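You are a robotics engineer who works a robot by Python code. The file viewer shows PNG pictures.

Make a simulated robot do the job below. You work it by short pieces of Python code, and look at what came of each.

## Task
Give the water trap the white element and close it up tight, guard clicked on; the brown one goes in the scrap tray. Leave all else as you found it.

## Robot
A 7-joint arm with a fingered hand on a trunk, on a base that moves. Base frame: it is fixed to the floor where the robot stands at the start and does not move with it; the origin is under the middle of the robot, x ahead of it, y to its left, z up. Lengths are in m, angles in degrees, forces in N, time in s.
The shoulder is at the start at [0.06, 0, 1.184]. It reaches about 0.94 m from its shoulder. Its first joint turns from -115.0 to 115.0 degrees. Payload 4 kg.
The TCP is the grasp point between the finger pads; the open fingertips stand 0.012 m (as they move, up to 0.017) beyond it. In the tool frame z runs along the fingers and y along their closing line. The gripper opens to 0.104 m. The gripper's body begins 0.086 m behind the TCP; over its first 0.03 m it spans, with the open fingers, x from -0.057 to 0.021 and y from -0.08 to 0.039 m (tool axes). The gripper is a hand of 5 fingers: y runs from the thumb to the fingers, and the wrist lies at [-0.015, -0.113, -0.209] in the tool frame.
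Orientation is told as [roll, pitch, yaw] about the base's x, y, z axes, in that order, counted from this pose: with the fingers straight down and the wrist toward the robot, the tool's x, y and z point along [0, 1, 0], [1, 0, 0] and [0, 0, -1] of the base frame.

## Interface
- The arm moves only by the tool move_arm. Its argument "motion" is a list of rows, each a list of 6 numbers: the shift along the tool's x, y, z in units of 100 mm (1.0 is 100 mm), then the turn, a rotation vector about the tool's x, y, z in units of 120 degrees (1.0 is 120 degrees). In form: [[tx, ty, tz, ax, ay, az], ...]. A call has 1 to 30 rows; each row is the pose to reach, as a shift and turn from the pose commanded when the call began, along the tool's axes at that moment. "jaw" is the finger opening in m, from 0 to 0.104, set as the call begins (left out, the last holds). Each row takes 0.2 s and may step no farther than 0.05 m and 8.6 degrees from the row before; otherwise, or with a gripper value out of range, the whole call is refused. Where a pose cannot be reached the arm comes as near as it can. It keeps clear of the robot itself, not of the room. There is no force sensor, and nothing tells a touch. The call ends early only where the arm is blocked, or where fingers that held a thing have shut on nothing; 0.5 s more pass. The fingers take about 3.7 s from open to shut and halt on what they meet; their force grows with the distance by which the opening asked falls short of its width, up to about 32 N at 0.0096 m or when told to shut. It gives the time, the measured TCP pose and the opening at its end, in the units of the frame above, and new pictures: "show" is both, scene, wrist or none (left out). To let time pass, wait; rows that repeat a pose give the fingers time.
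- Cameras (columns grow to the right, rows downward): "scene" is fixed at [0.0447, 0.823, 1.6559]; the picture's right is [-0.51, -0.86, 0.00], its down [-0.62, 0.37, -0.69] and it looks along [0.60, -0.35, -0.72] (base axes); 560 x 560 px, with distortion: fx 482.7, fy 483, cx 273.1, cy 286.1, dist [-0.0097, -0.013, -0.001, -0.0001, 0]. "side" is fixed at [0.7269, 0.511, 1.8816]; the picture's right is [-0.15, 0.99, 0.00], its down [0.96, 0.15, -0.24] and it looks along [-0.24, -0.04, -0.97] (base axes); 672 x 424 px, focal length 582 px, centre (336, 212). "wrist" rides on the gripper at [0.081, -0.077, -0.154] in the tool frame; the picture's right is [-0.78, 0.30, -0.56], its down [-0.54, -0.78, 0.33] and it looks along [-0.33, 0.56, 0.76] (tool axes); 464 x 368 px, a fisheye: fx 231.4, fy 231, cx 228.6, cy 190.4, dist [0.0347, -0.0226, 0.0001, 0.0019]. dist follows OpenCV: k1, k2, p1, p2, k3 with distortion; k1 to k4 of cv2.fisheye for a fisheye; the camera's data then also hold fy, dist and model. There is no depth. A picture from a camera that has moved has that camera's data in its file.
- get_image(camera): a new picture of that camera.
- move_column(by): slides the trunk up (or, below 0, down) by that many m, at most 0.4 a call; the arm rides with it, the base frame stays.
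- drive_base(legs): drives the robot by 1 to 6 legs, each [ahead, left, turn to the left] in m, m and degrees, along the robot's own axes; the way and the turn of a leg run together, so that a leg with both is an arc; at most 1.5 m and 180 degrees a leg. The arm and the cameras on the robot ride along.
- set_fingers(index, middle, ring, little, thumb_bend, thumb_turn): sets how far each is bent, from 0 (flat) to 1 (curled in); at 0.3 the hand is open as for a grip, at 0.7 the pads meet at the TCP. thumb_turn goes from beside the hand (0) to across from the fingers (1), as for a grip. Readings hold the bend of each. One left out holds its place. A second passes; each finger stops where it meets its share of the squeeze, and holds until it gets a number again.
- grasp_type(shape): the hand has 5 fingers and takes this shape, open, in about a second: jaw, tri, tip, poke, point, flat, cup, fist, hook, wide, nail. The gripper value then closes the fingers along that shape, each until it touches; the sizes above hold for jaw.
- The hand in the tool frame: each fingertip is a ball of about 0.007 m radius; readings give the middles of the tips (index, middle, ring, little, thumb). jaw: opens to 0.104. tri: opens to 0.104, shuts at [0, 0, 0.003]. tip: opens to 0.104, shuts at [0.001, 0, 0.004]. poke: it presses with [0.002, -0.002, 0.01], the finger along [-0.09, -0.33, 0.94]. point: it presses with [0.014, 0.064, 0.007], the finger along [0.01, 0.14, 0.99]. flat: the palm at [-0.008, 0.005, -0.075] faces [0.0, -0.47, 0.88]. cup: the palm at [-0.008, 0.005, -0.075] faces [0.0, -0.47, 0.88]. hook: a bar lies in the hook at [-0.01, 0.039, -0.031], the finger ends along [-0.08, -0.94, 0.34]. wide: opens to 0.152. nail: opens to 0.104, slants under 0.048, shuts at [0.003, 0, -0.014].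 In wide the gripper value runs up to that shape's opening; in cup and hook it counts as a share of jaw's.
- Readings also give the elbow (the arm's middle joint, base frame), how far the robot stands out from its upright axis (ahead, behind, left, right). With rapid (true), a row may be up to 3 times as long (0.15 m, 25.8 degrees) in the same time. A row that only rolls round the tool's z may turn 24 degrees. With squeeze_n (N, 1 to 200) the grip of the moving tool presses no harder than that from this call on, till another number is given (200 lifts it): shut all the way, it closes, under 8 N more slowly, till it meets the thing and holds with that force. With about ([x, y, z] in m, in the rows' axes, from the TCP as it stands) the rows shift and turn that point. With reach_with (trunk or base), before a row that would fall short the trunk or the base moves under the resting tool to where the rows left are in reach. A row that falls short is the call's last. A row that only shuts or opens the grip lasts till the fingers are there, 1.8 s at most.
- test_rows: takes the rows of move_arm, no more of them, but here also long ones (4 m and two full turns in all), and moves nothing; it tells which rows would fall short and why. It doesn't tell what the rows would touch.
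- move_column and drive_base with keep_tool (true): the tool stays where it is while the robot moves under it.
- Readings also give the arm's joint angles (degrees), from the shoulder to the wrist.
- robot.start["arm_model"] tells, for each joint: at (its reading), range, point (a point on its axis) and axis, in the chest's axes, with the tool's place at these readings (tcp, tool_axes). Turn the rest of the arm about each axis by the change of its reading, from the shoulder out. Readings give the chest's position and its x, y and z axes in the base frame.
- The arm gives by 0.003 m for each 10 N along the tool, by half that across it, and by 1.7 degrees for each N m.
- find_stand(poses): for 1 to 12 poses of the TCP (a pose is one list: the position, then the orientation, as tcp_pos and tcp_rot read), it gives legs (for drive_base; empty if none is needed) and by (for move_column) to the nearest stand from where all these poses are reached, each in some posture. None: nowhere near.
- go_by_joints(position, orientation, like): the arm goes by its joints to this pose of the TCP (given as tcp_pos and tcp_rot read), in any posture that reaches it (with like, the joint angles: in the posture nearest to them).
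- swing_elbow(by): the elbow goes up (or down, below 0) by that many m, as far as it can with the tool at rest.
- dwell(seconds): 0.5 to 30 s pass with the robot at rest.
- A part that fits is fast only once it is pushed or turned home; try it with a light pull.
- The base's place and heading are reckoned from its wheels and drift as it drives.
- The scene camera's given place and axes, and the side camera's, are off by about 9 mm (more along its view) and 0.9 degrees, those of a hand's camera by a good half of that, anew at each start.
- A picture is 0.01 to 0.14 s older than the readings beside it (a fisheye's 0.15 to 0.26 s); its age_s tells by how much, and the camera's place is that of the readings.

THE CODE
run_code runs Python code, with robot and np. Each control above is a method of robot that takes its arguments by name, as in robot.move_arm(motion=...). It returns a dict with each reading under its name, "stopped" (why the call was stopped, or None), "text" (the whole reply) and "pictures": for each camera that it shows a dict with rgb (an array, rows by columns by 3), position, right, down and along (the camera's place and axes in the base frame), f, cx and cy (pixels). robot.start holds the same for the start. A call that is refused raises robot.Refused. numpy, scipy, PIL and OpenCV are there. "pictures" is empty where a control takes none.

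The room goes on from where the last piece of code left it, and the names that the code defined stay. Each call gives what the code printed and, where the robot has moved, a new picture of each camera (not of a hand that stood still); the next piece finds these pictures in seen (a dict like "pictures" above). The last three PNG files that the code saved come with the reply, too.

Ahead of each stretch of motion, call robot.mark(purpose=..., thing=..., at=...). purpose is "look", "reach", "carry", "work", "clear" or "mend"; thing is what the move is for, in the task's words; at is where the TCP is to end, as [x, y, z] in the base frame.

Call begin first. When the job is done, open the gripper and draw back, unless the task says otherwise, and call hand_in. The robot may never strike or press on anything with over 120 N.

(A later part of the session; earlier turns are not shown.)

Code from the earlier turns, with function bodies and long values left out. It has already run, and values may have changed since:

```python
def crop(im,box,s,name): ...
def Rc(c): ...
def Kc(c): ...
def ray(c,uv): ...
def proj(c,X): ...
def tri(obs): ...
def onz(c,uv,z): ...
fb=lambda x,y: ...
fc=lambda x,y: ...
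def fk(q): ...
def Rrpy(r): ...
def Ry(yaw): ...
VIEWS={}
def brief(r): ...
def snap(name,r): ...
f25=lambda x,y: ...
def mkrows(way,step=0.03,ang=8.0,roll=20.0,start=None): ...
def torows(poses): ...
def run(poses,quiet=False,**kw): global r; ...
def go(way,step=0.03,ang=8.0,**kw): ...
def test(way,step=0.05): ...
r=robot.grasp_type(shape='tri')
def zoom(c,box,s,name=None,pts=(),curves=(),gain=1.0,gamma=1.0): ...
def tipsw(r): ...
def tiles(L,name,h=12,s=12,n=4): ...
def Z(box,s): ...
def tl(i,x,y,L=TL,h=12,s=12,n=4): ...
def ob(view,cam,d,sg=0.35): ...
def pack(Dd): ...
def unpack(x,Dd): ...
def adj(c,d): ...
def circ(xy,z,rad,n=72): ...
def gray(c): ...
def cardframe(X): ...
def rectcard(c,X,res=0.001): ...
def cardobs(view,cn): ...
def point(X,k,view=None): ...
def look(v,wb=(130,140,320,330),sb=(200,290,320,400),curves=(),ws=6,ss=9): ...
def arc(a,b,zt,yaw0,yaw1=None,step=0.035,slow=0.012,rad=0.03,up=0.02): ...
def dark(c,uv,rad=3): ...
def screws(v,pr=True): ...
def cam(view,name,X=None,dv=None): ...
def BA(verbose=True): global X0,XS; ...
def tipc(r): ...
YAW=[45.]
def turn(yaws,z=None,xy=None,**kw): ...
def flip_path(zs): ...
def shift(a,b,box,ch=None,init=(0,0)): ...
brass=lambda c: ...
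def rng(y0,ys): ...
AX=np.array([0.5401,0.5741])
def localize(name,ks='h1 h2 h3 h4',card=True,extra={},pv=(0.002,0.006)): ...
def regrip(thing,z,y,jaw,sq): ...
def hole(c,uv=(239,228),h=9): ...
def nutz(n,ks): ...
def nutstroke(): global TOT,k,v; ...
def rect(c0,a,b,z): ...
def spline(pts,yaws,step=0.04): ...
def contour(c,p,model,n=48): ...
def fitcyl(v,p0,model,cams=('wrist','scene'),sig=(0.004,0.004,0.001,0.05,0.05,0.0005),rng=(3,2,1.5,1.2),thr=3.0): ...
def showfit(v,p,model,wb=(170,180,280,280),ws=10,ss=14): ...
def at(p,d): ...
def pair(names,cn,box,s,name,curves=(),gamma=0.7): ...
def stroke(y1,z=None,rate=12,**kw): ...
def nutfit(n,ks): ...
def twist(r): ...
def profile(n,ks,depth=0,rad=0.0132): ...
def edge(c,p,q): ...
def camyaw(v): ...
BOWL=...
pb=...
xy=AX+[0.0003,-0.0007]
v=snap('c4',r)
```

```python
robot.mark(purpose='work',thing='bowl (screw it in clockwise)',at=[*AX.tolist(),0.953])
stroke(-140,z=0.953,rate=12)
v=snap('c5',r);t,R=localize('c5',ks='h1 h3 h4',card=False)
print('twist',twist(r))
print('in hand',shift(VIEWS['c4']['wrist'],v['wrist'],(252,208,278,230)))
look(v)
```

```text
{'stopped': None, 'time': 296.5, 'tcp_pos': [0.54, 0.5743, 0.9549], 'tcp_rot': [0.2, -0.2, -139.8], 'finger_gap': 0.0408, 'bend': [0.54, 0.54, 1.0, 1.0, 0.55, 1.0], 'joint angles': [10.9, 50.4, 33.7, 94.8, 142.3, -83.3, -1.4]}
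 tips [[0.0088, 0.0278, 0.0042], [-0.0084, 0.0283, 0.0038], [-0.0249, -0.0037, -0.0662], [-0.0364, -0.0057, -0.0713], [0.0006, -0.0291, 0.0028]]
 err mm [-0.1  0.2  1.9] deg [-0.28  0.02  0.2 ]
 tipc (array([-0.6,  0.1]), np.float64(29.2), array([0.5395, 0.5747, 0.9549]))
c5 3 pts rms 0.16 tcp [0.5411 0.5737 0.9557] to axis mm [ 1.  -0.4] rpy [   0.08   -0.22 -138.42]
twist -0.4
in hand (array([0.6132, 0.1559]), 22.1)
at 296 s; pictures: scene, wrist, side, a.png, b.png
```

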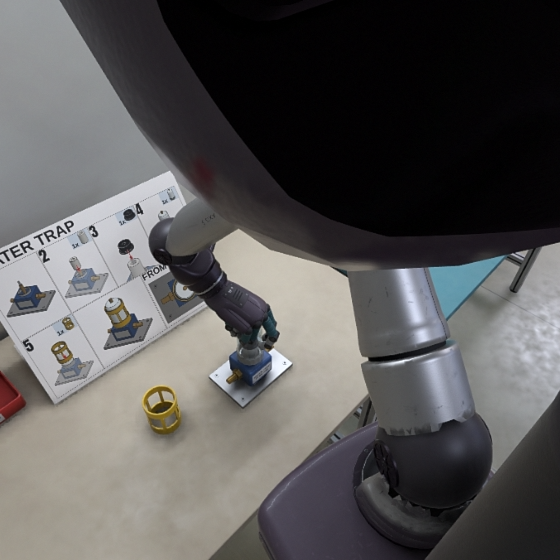

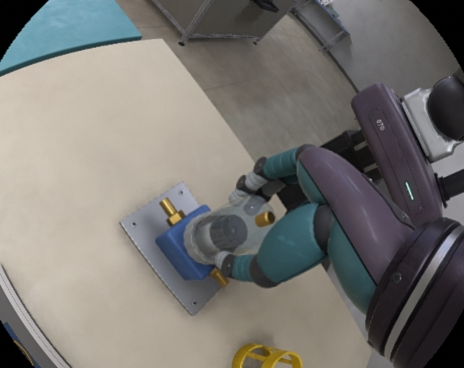

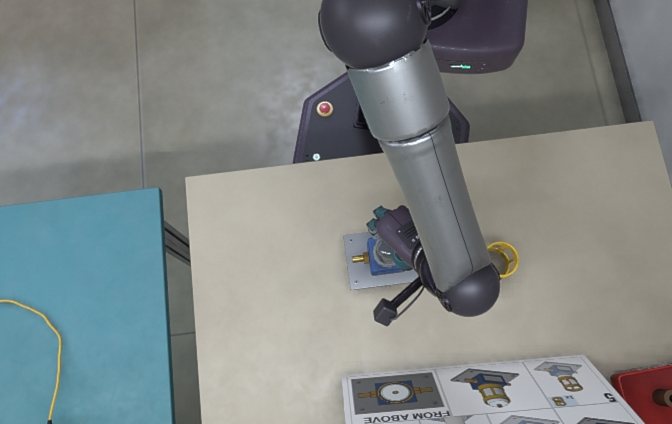

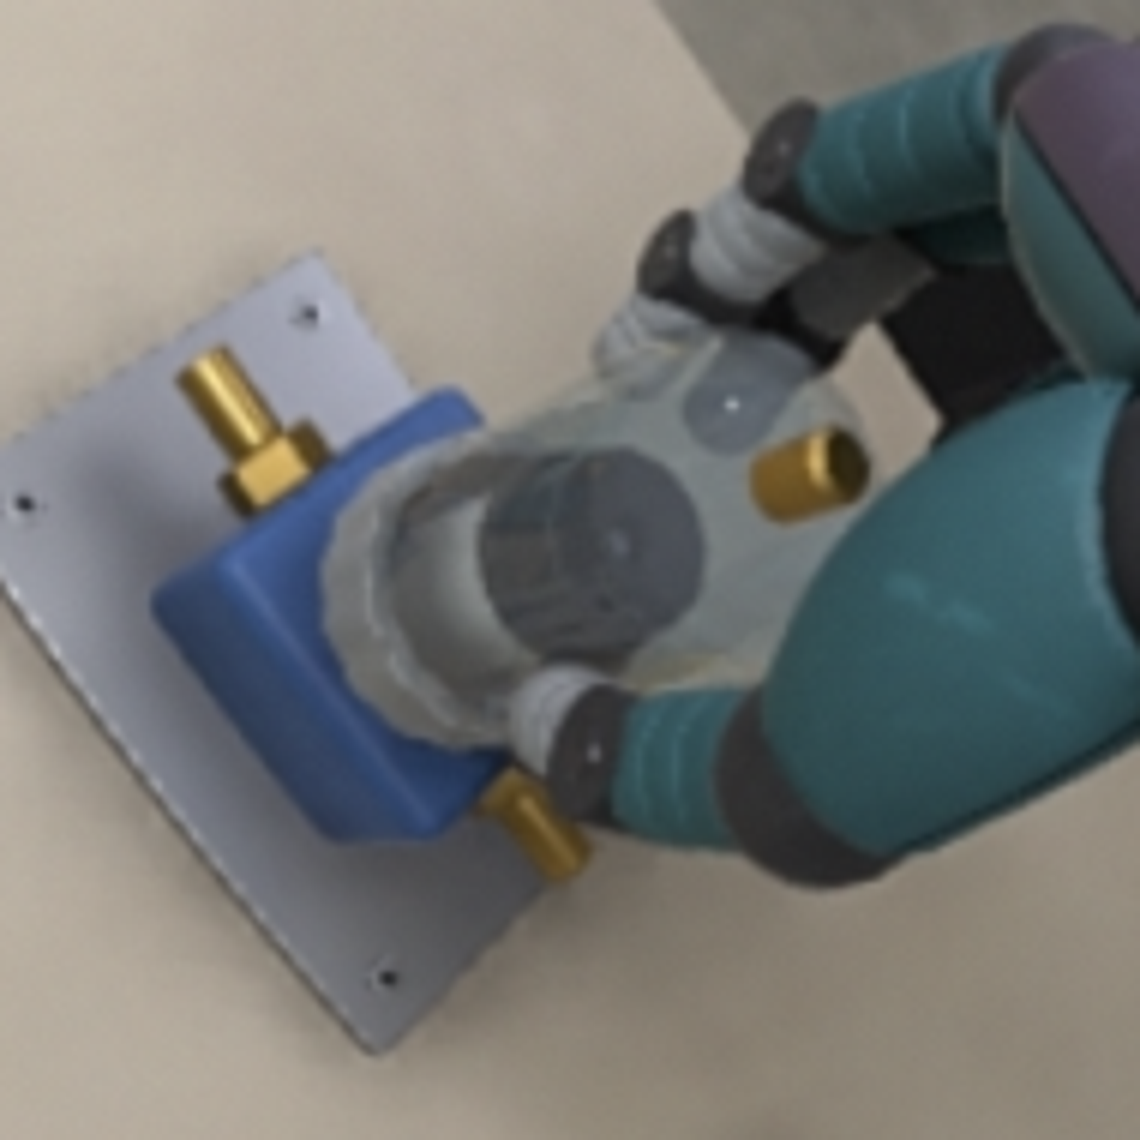

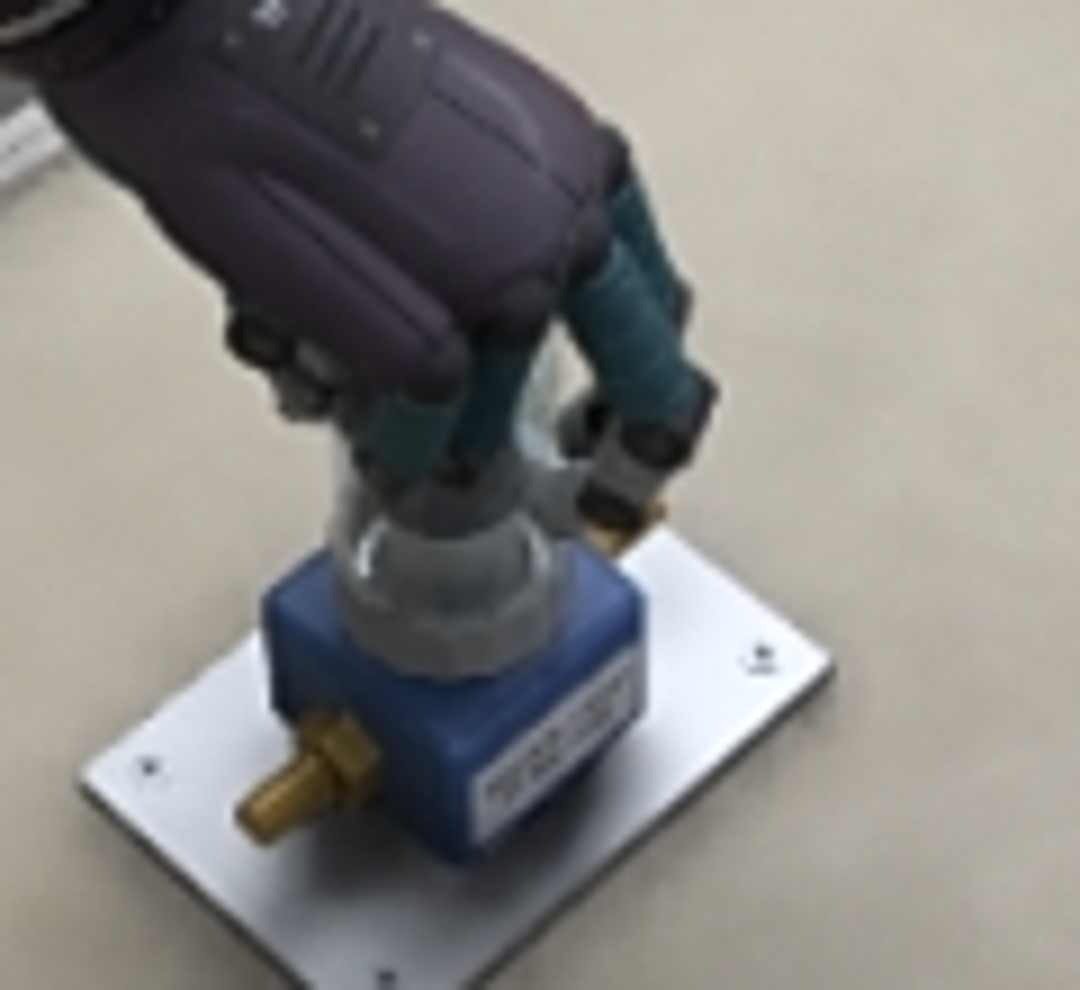

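```python
regrip('bowl',0.9545,195,0.068,16)
v=snap('cA6',r)
robot.mark(purpose='work',thing='bowl (screw it in clockwise)',at=[*AX.tolist(),0.9527])
print(r['finger_gap'])
assert 0.034<r['finger_gap']<0.046
stroke(-140,z=0.9527,rate=12.5)
v=snap('c6',r);t,R=localize('c6',ks='h1 h3 h4',card=False)
print('twist',twist(r))
look(v)
for n in ['b%d'%i for i in range(1,16)]:
    rr=VIEWS[n]['r'];print(n,rr['tcp_pos'],rr['tcp_rot'],rr['finger_gap'],twist(rr))
```

```text
tipc (array([ 2.5, -0.3]), np.float64(42.1), array([0.541 , 0.5726, 0.9542]))
{'stopped': None, 'time': 304.1, 'tcp_pos': [0.5396, 0.5746, 0.9539], 'tcp_rot': [0.2, 0.0, -165.2], 'finger_gap': 0.041, 'bend': [0.54, 0.54, 0.99, 1.0, 0.55, 1.0], 'joint angles': [29.8, 66.3, 59.9, 89.9, -45.0, 95.2, -152.3]}
 tips [[0.0089, 0.0282, 0.004], [-0.0093, 0.0286, 0.0039], [-0.0242, -0.0067, -0.0609], [-0.0363, -0.0073, -0.066], [-0.0002, -0.0287, 0.0029]]
 err mm [-0.5  0.5 -0.6] deg [-0.19 -0.05 -0.2 ]
0.041
{'stopped': None, 'time': 310.5, 'tcp_pos': [0.5395, 0.5751, 0.9521], 'tcp_rot': [-0.1, -0.1, -140.0], 'finger_gap': 0.0391, 'bend': [0.54, 0.54, 1.0, 1.0, 0.55, 1.0], 'joint angles': [8.8, 49.7, 30.5, 94.6, 144.5, -81.9, -2.9]}
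 tips [[0.0089, 0.0282, 0.004], [-0.0093, 0.0286, 0.0039], [-0.0244, -0.0055, -0.0649], [-0.0368, -0.0053, -0.0705], [-0.0002, -0.0287, 0.0029]]
 err mm [-0.6  1.  -0.6] deg [ 0.01  0.14 -0.  ]
 tipc (array([-0.8,  0.6]), np.float64(29.3), array([0.5385, 0.5754, 0.9521]))
c6 3 pts rms 0.15 tcp [0.541  0.5741 0.9536] to axis mm [ 0.9 -0. ] rpy [  -0.16   -0.2  -137.74]
twist 0.0
b1 [0.5401, 0.5735, 0.9509] [0.2, -0.2, 45.3] 0.0352 1.0
b2 [0.5409, 0.5742, 0.9511] [-0.1, -0.2, 135.1] 0.0343 2.4
b3 [0.5403, 0.5764, 0.9522] [-0.3, -0.3, 165.1] 0.0352 -1.9
b4 [0.54, 0.573, 0.9531] [0.0, -0.2, -140.0] 0.0703 1.3
b5 [0.54, 0.5727, 0.953] [0.0, -0.2, -140.0] 0.0407 0.6
b6 [0.5378, 0.5744, 0.9543] [0.2, -0.1, 45.2] 0.038 -0.6
b7 [0.5402, 0.5725, 0.9552] [0.4, 0.3, 145.1] 0.0397 0.9
b8 [0.5398, 0.5726, 0.9543] [-0.3, 0.1, -165.0] 0.0397 -0.3
b9 [0.5404, 0.5731, 0.9543] [0.0, -0.3, -139.9] 0.0697 0.8
b10 [0.5406, 0.5721, 0.9541] [0.0, -0.3, -139.8] 0.0401 -0.3
b11 [0.538, 0.575, 0.9564] [0.1, 0.1, 45.6] 0.0372 -0.1
b12 [0.5387, 0.5725, 0.9563] [0.2, -0.2, 145.3] 0.0383 0.8
b13 [0.5399, 0.5728, 0.9571] [0.2, 0.0, -164.8] 0.0382 0.0
b14 [0.5396, 0.573, 0.9551] [0.0, -0.2, -139.8] 0.0408 1.1
b15 [0.5383, 0.5745, 0.9581] [-0.2, 0.1, 45.2] 0.0377 -0.3
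at 311 s; pictures: scene, wrist, side, a.png, b.png
```

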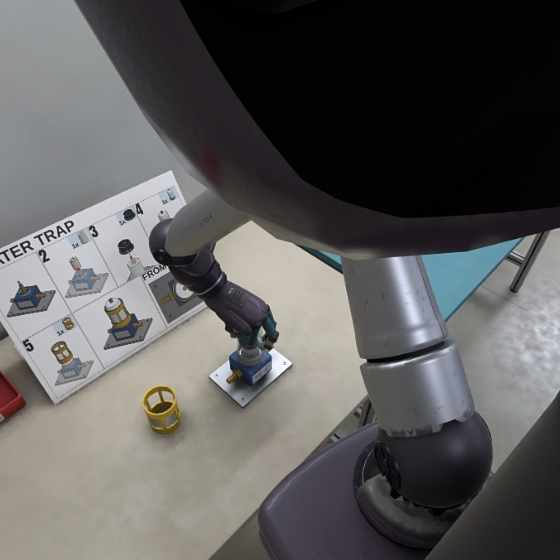

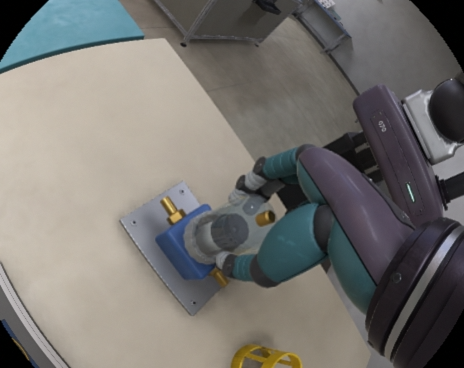

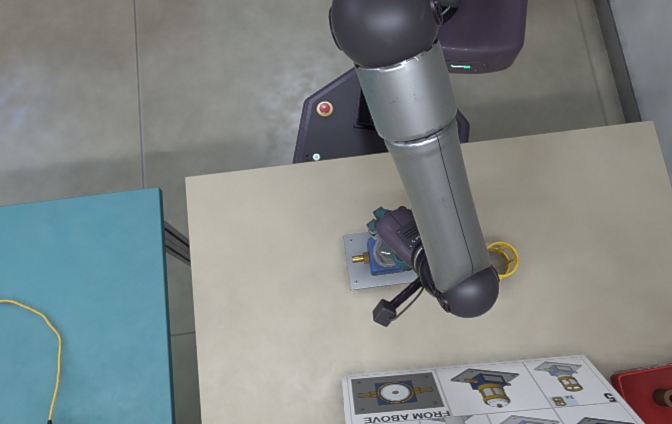

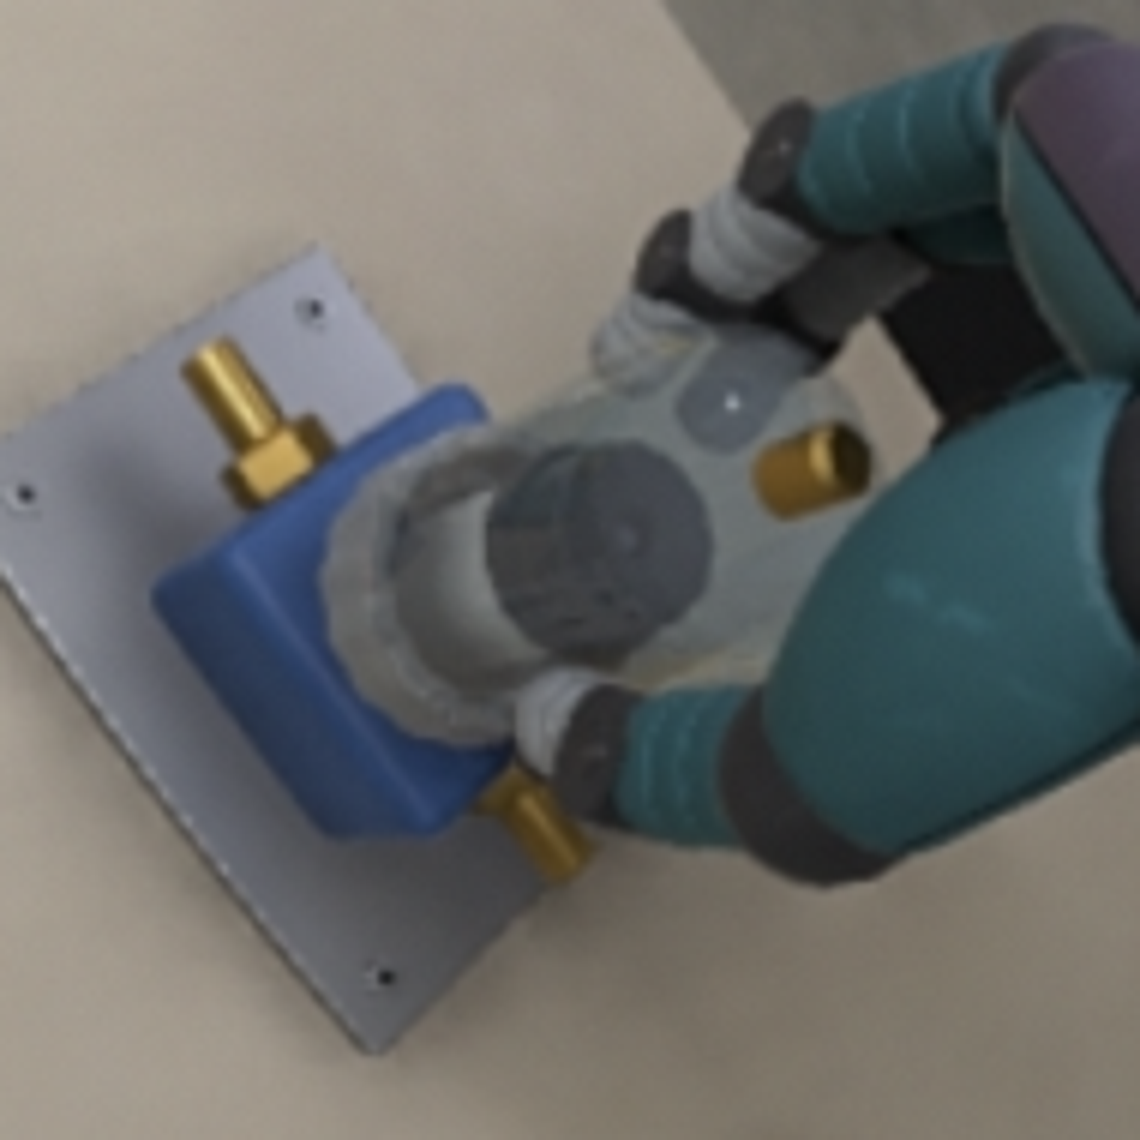

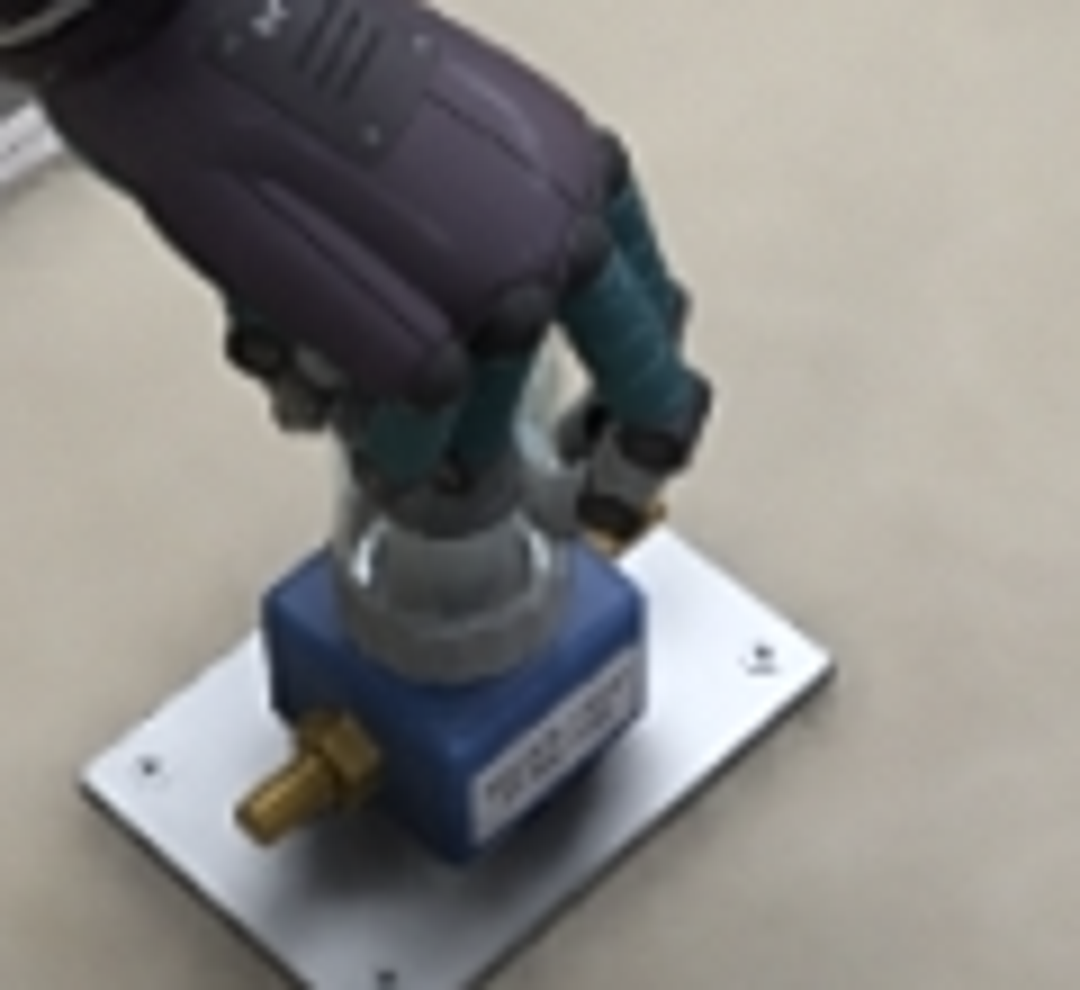

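```python
regrip('bowl',0.953,195,0.068,16)
v=snap('cA7',r)
robot.mark(purpose='work',thing='bowl (screw it in clockwise)',at=[*AX.tolist(),0.9514])
assert 0.034<r['finger_gap']<0.046
stroke(-140,z=0.9514,rate=12.5)
v=snap('c7',r);t,R=localize('c7',ks='h1 h3 h4',card=False)
print('twist',twist(r))
pair(['c5','c6','c7','b5'],'scene',(228,335,278,395),9,'c.png')
pair(['c5','c6','c7','b5'],'wrist',(170,190,285,290),4,'d.png')
```

```text
tipc (array([ 2.5, -1. ]), np.float64(42.9), array([0.5422, 0.5739, 0.9521]))
{'stopped': None, 'time': 318.7, 'tcp_pos': [0.5391, 0.5743, 0.9541], 'tcp_rot': [-0.1, -0.1, -165.2], 'finger_gap': 0.0415, 'bend': [0.54, 0.54, 0.99, 1.0, 0.54, 1.0], 'joint angles': [31.0, 68.4, 62.4, 89.9, -46.9, 96.6, -151.2]}
 tips [[0.0092, 0.0279, 0.0041], [-0.0093, 0.0276, 0.0042], [-0.0237, -0.0073, -0.0606], [-0.0356, -0.0075, -0.0671], [-0.0008, -0.0296, 0.0035]]
 err mm [-1.   0.2  1.1] deg [ 0.07  0.12 -0.2 ]
{'stopped': None, 'time': 325.1, 'tcp_pos': [0.5376, 0.5745, 0.9517], 'tcp_rot': [-0.1, -0.2, -140.3], 'finger_gap': 0.0403, 'bend': [0.54, 0.54, 1.0, 1.0, 0.55, 1.0], 'joint angles': [6.3, 48.9, 27.0, 94.6, 146.6, -80.8, -4.4]}
 tips [[0.0084, 0.0267, 0.004], [-0.0093, 0.0276, 0.0042], [-0.0251, -0.0041, -0.0653], [-0.0364, -0.0053, -0.0701], [-0.0008, -0.0296, 0.0035]]
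 err mm [-2.5  0.4  0.3] deg [-0.05  0.22 -0.3 ]
 tipc (array([-1.9, -0.5]), np.float64(29.1), array([0.5368, 0.5763, 0.9517]))
c7 3 pts rms 0.08 tcp [0.5409 0.5738 0.952 ] to axis mm [ 0.8 -0.3] rpy [  -0.18   -0.3  -137.69]
twist 0.4
at 325 s; pictures: scene, wrist, side, c.png, d.png
```

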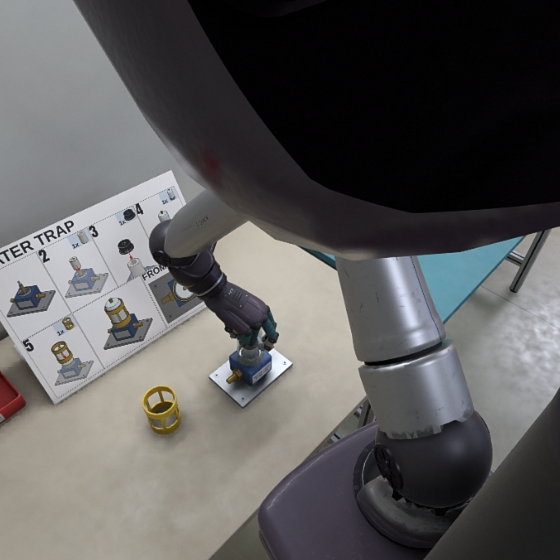

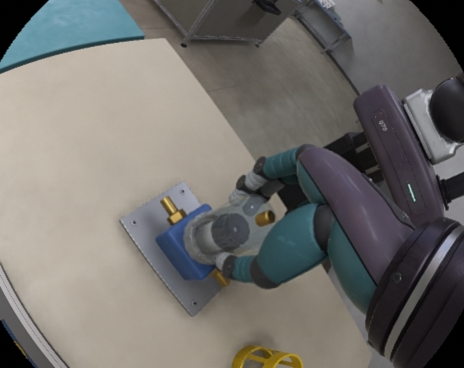

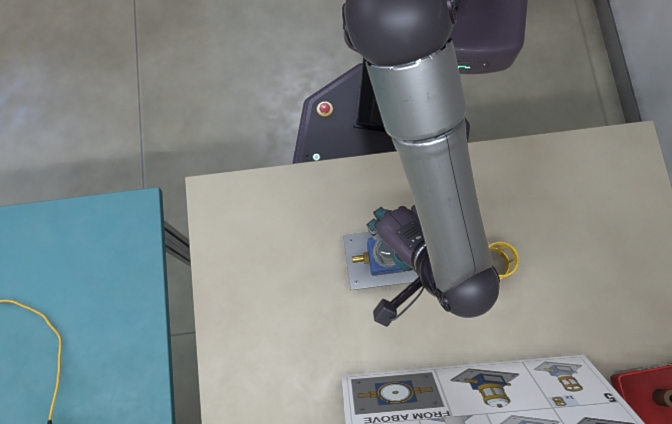

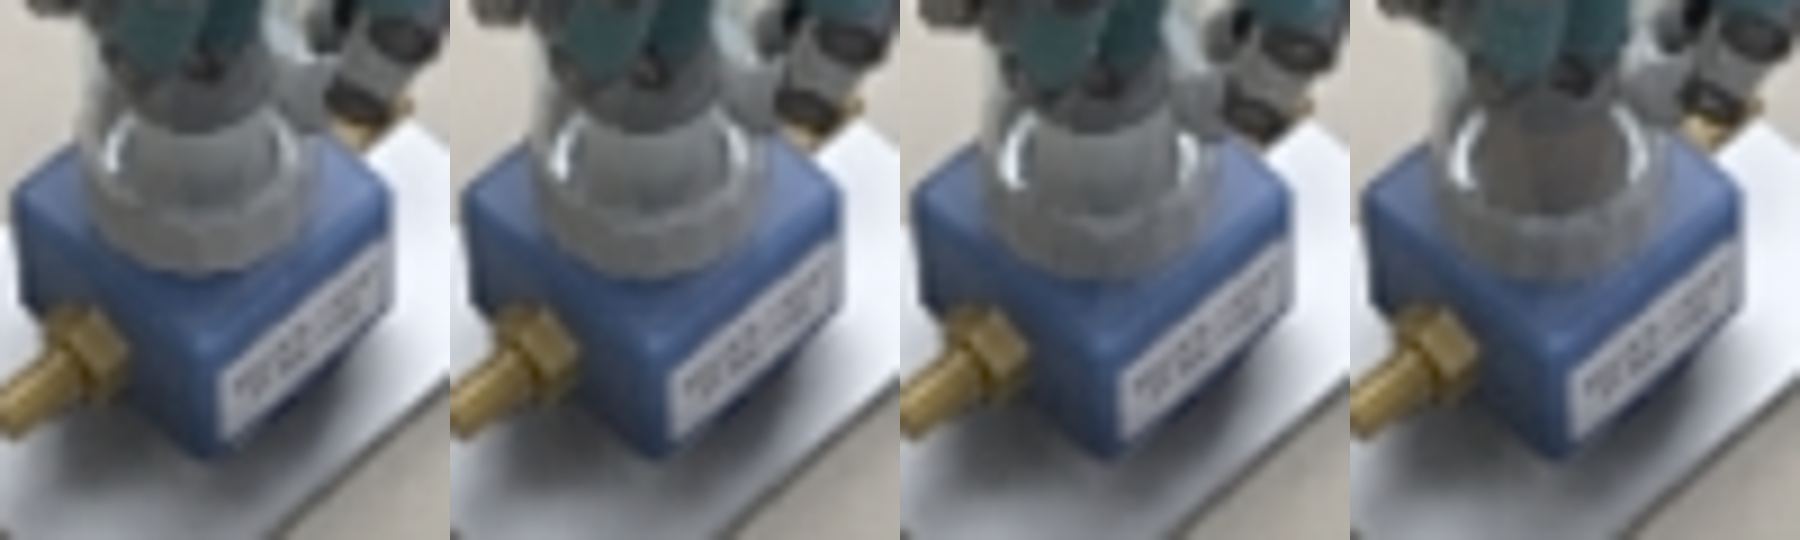

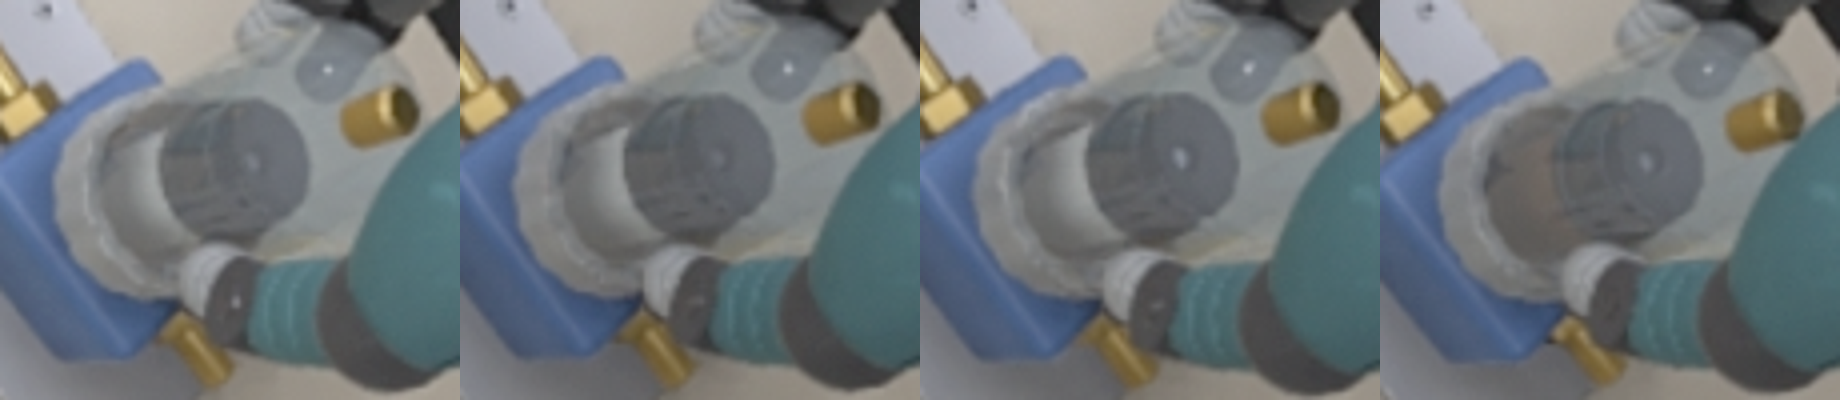

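```python
am=robot.start['arm_model']
print([j['range'] for j in am['joints']] if 'joints' in am else am)
for n in ['c3','c4','c5','cA6','c6','cA7','c7']:
    rr=VIEWS[n]['r'];print(n,rr['robot x, y, heading'],rr['chest position'],rr['joint angles'],rr['elbow'])
for n in ['m%d'%i for i in range(5,13)]+['t%d'%i for i in range(8)]:
    rr=VIEWS[n]['r'];print(n,rr['tcp_pos'],rr['tcp_rot'],rr['finger_gap'],twist(rr),rr['er'].round(2),rr['joint angles'])
```

```text
{'at': [-73.57, 12.83, -65.11, 123.49, 15.47, 14.98, -0.81], 'range': [[-112.0, 112.0], [-18.0, 155.0], [-147.0, 147.0], [2.0, 152.0], [-164.0, 164.0], [-115.0, 115.0], [-172.0, 172.0]], 'point': [[0.0591, -0.0011, -0.0998], [0.0591, -0.0012, 0.0002], [0.0656, 0.021, 0.1026], [0.0808, 0.0729, 0.3415], [0.169, 0.0727, 0.2726], [0.3566, 0.0721, 0.1262], [0.3988, 0.0721, 0.0703]], 'axis': [[0.0008, 0.001, -1.0], [-0.9592, 0.2828, -0.0005], [0.062, 0.2119, 0.9753], [-0.1534, 0.9676, -0.2005], [0.7883, -0.0026, -0.6153], [0.0112, 0.9999, 0.0101], [0.6024, 0.0014, -0.7982]], 'slides': [False, False, False, False, False, False, False], 'tcp': [0.4703, 0.0874, -0.083], 'tool_axes': [[-0.0001, 1.0, 0.0017], [1.0, 0.0001, 0.0007], [0.0007, 0.0017, -1.0]]}
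c3 [0.0897, 0.5626, -0.7] [0.094, 0.5584, 1.184] [56.4, 43.3, 51.8, 124.3, 3.1, 7.8, -67.7] [0.2825, 0.3575, 1.4409]
c4 [0.0897, 0.5626, -0.7] [0.0925, 0.5602, 1.1833] [55.8, 44.6, 50.8, 124.3, 2.5, 6.7, -68.0] [0.2869, 0.3541, 1.4348]
c5 [0.0897, 0.5626, -0.7] [0.0939, 0.5599, 1.1827] [10.9, 50.4, 33.7, 94.8, 142.3, -83.3, -1.4] [0.4167, 0.5044, 1.4092]
cA6 [0.0897, 0.5626, -0.7] [0.0938, 0.5589, 1.1839] [29.8, 66.3, 59.9, 89.9, -45.0, 95.2, -152.3] [0.4283, 0.3978, 1.3233]
c6 [0.0897, 0.5626, -0.7] [0.0936, 0.5591, 1.1839] [8.8, 49.7, 30.5, 94.6, 144.5, -81.9, -2.9] [0.4178, 0.5158, 1.4068]
cA7 [0.0897, 0.5626, -0.7] [0.094, 0.5603, 1.1842] [31.0, 68.4, 62.4, 89.9, -46.9, 96.6, -151.2] [0.4295, 0.3884, 1.3127]
c7 [0.0897, 0.5626, -0.7] [0.0942, 0.5603, 1.1839] [6.3, 48.9, 27.0, 94.6, 146.6, -80.8, -4.4] [0.4098, 0.5267, 1.4127]
m5 [0.5372, 0.5744, 0.9515] [-0.1, -0.1, -165.2] 0.0211 0.4 [ 0.07  0.12 -0.2 ] [33.6, 73.6, 68.7, 90.2, -52.2, 100.7, -147.3]
m6 [0.5374, 0.5744, 0.9509] [-0.2, -0.4, -139.9] 0.0182 0.0 [-0.1   0.43  0.1 ] [-0.4, 46.9, 17.4, 94.7, 152.3, -78.0, -9.4]
m7 [0.5397, 0.5755, 0.9505] [-0.2, -0.1, -165.1] 0.0229 -0.2 [ 0.17  0.15 -0.1 ] [33.2, 73.3, 68.1, 89.8, -51.7, 100.3, -147.9]
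m8 [0.5373, 0.5756, 0.9495] [0.0, -0.3, -139.9] 0.0201 -0.5 [-0.19  0.23  0.1 ] [0.0, 47.2, 18.1, 94.7, 151.8, -77.9, -8.7]
m9 [0.5382, 0.5755, 0.9504] [-0.1, -0.3, -164.9] 0.0196 0.1 [0.02 0.32 0.1 ] [33.0, 73.2, 67.9, 89.8, -51.6, 100.4, -147.9]
m10 [0.5382, 0.5754, 0.9485] [-0.2, -0.4, -140.3] 0.0189 -0.5 [-0.1   0.44 -0.3 ] [-0.1, 47.4, 17.7, 94.5, 152.1, -77.8, -8.9]
m11 [0.5397, 0.5749, 0.9486] [-0.4, 0.0, -165.1] 0.0215 0.0 [ 0.39  0.1  -0.1 ] [32.9, 72.9, 67.3, 89.8, -51.4, 99.8, -148.4]
m12 [0.5395, 0.575, 0.9484] [0.3, -0.3, 45.1] 0.018 0.5 [0.42 0.   0.1 ] [57.5, 47.7, 52.6, 124.3, -17.9, 5.9, -49.8]
t0 [0.5399, 0.575, 0.9483] [0.1, -0.1, -30.2] 0.0179 -0.0 [ 0.04 -0.14 -0.2 ] [0.3, 30.4, 14.3, 131.5, 68.9, -31.9, -34.6]
t1 [0.5397, 0.575, 0.9482] [0.1, -0.3, -48.0] 0.0178 0.2 [-0.16 -0.28  0.  ] [-4.2, 32.4, 15.0, 127.0, 91.2, -40.5, -36.3]
t2 [0.5396, 0.5772, 0.9487] [-0.2, -0.2, -65.9] 0.0179 1.3 [-0.26  0.1   0.1 ] [-5.7, 35.3, 16.8, 120.7, 108.1, -49.9, -34.9]
t3 [0.5398, 0.5771, 0.9487] [-0.1, -0.4, -83.9] 0.0178 1.3 [-0.41  0.06  0.1 ] [-5.8, 38.5, 17.7, 113.8, 121.3, -58.7, -30.8]
t4 [0.5398, 0.5756, 0.9479] [-0.1, -0.3, -101.9] 0.0181 1.1 [-0.27  0.16  0.1 ] [-5.0, 41.8, 17.8, 106.7, 132.2, -66.3, -25.2]
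t5 [0.541, 0.5727, 0.9474] [0.3, -0.4, -143.5] 0.0158 6.2 [-0.48  0.15  0.5 ] [1.6, 48.3, 19.6, 93.5, 152.2, -79.0, -6.0]
t6 [0.5405, 0.5731, 0.9476] [0.1, -0.4, -155.2] 0.0151 5.6 [-0.26  0.32  0.8 ] [9.3, 51.1, 27.5, 91.0, 153.0, -82.6, 4.0]
t7 [0.5399, 0.5745, 0.985] [0.0, -0.2, 5.0] 0.0668 -0.2 [ 0.02 -0.2   0.  ] [36.7, 26.0, 39.3, 133.7, 37.6, -14.8, -51.5]
at 325 s; pictures: none, as the robot has not moved
```

```python
regrip('bowl',0.9516,195,0.068,24)
v=snap('cA8',r)
robot.mark(purpose='work',thing='bowl (screw it tight)',at=[*AX.tolist(),0.9508])
assert 0.032<r['finger_gap']<0.046
stroke(45,z=0.951,rate=12)
v=snap('c8',r);t,R=localize('c8',ks='h1 h2 h3')
print('twist',twist(r))
print('drain shift vs tight',shift(VIEWS['b1']['scene'],v['scene'],(244,320,254,332)))
pair(['c4','c8','b1','b6'],'scene',(228,310,278,395),8,'c.png')
pair(['c4','c8','b1','b6'],'wrist',(170,190,285,290),4,'d.png')
```

```text
tipc (array([-0.7,  0.5]), np.float64(42.2), array([0.5374, 0.5743, 0.9528]))
{'stopped': None, 'time': 333.3, 'tcp_pos': [0.5381, 0.5742, 0.9526], 'tcp_rot': [-0.4, -0.1, -165.1], 'finger_gap': 0.0386, 'bend': [0.54, 0.55, 0.99, 1.0, 0.55, 1.0], 'joint angles': [32.2, 70.3, 64.9, 90.0, -48.9, 98.1, -149.9]}
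 tips [[0.0096, 0.0274, 0.0029], [-0.0084, 0.027, 0.0023], [-0.0237, -0.0076, -0.061], [-0.0363, -0.0066, -0.0669], [-0.0006, -0.0298, 0.0034]]
 err mm [-2.   0.1  1. ] deg [ 0.36  0.2  -0.1 ]
{'stopped': None, 'time': 336.9, 'tcp_pos': [0.5391, 0.5751, 0.9513], 'tcp_rot': [-0.2, -0.2, 45.0], 'finger_gap': 0.0373, 'bend': [0.54, 0.55, 1.0, 1.0, 0.55, 1.0], 'joint angles': [56.8, 46.2, 51.8, 124.6, -9.3, 5.6, -57.5]}
 tips [[0.0096, 0.0274, 0.0029], [-0.009, 0.0271, 0.004], [-0.0247, -0.0043, -0.0651], [-0.0372, -0.0061, -0.0695], [-0.0006, -0.0298, 0.0034]]
 err mm [-1.   1.   0.3] deg [-0.   -0.28 -0.  ]
 tipc (array([ 0.7, -0.5]), np.float64(29.3), array([0.5382, 0.5753, 0.9513]))
c8 3 pts rms 0.11 tcp [0.5391 0.5747 0.9509] to axis mm [-1.   0.6] rpy [-0.16 -0.18 46.73]
twist 0.9
drain shift vs tight (array([-0.0401, -0.1414]), 1.9)
at 337 s; pictures: scene, wrist, side, c.png, d.png
```

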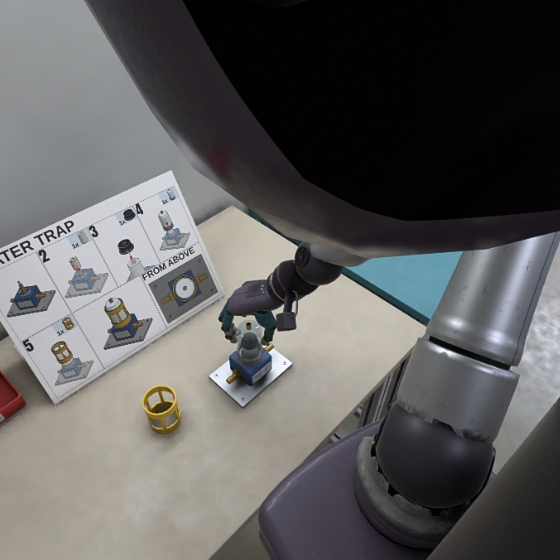

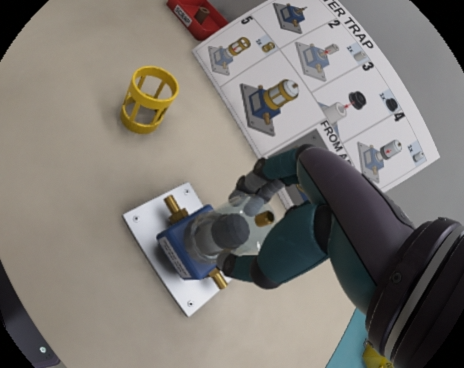

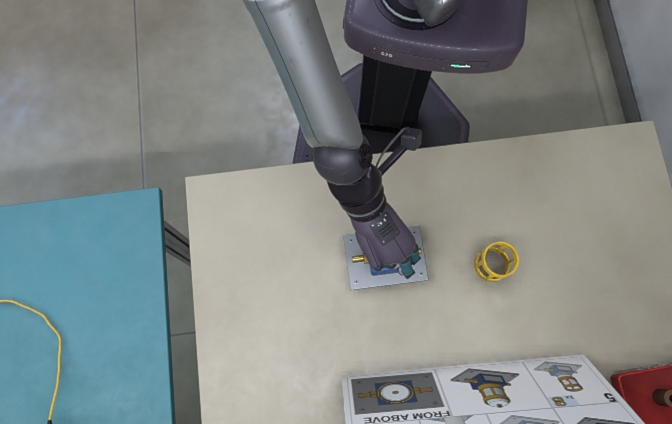

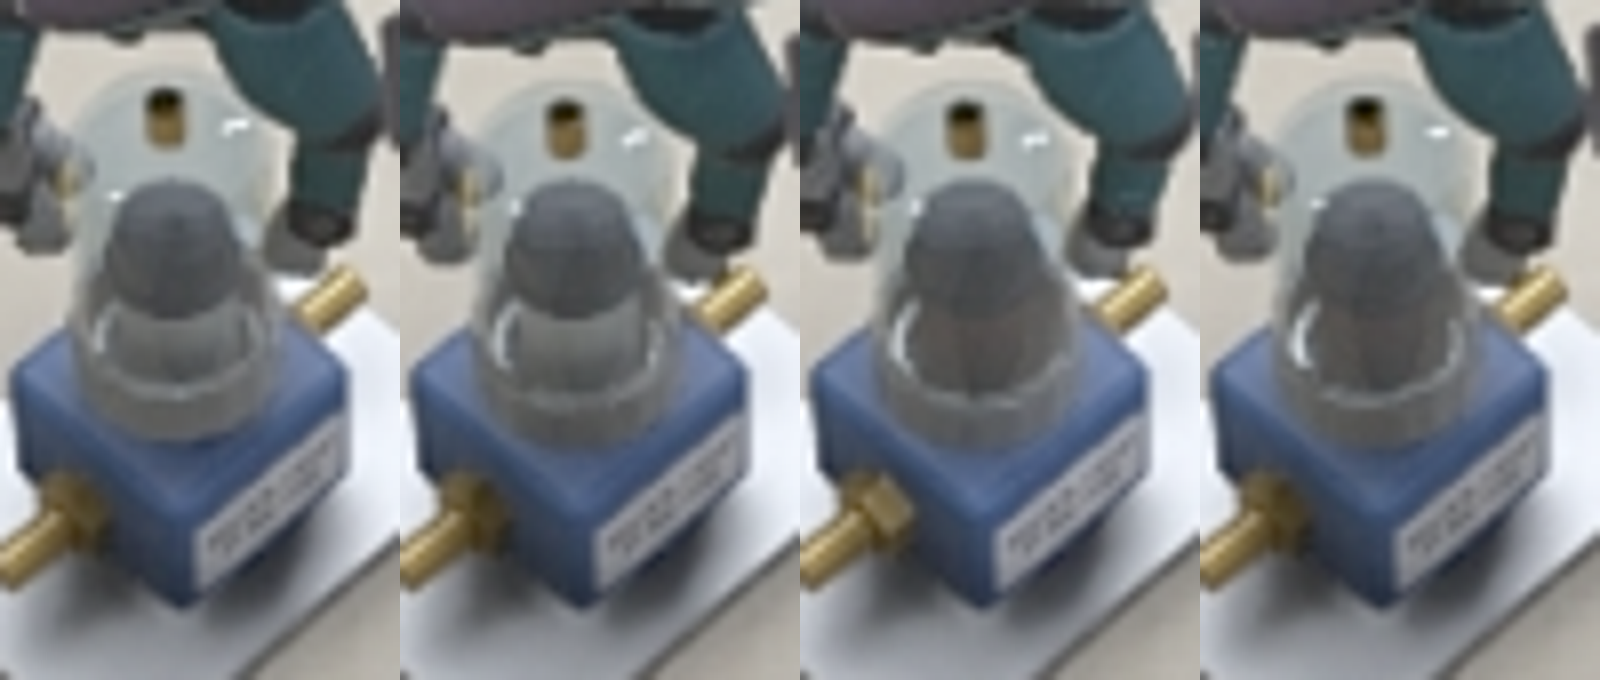

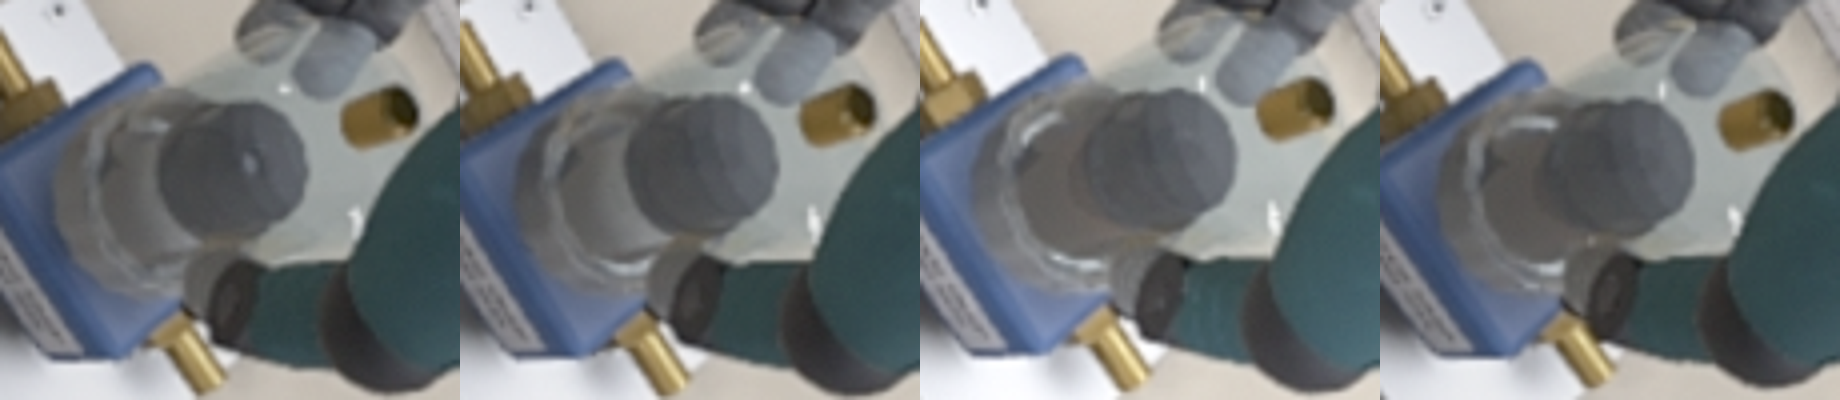

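```python
stroke(-45,z=0.9506,rate=10,squeeze_n=28)
v=snap('c9',r);print('twist',twist(r))
k=10
while twist(r)<4 and r['er'][2]<0.6 and r['stopped'] is None and YAW[0]>-120:
    y=YAW[0];turn([y-6,y-13,y-18,y-20],z=0.9505)
    v=snap('c%d'%k,r);k+=1;print('yaw',YAW[0],'twist',twist(r))
look(v)
```

```text
{'stopped': None, 'time': 339.9, 'tcp_pos': [0.5409, 0.5769, 0.9509], 'tcp_rot': [-0.1, -0.1, -44.2], 'finger_gap': 0.0347, 'bend': [0.56, 0.54, 1.0, 1.0, 0.58, 1.0], 'joint angles': [3.2, 32.7, 22.8, 127.8, 86.5, -42.7, -37.7]}
 tips [[0.0105, 0.0248, 0.0036], [-0.0078, 0.0284, 0.0036], [-0.0247, -0.0043, -0.0651], [-0.0372, -0.0061, -0.0695], [-0.0061, -0.0288, 0.0026]]
 err mm [0.8 2.8 0.3] deg [-0.14 -0.    0.8 ]
 tipc (array([-3.9, -0.1]), np.float64(28.8), array([0.5381, 0.5742, 0.9509]))
twist 7.5
at 340 s; pictures: scene, wrist, side, a.png, b.png
```

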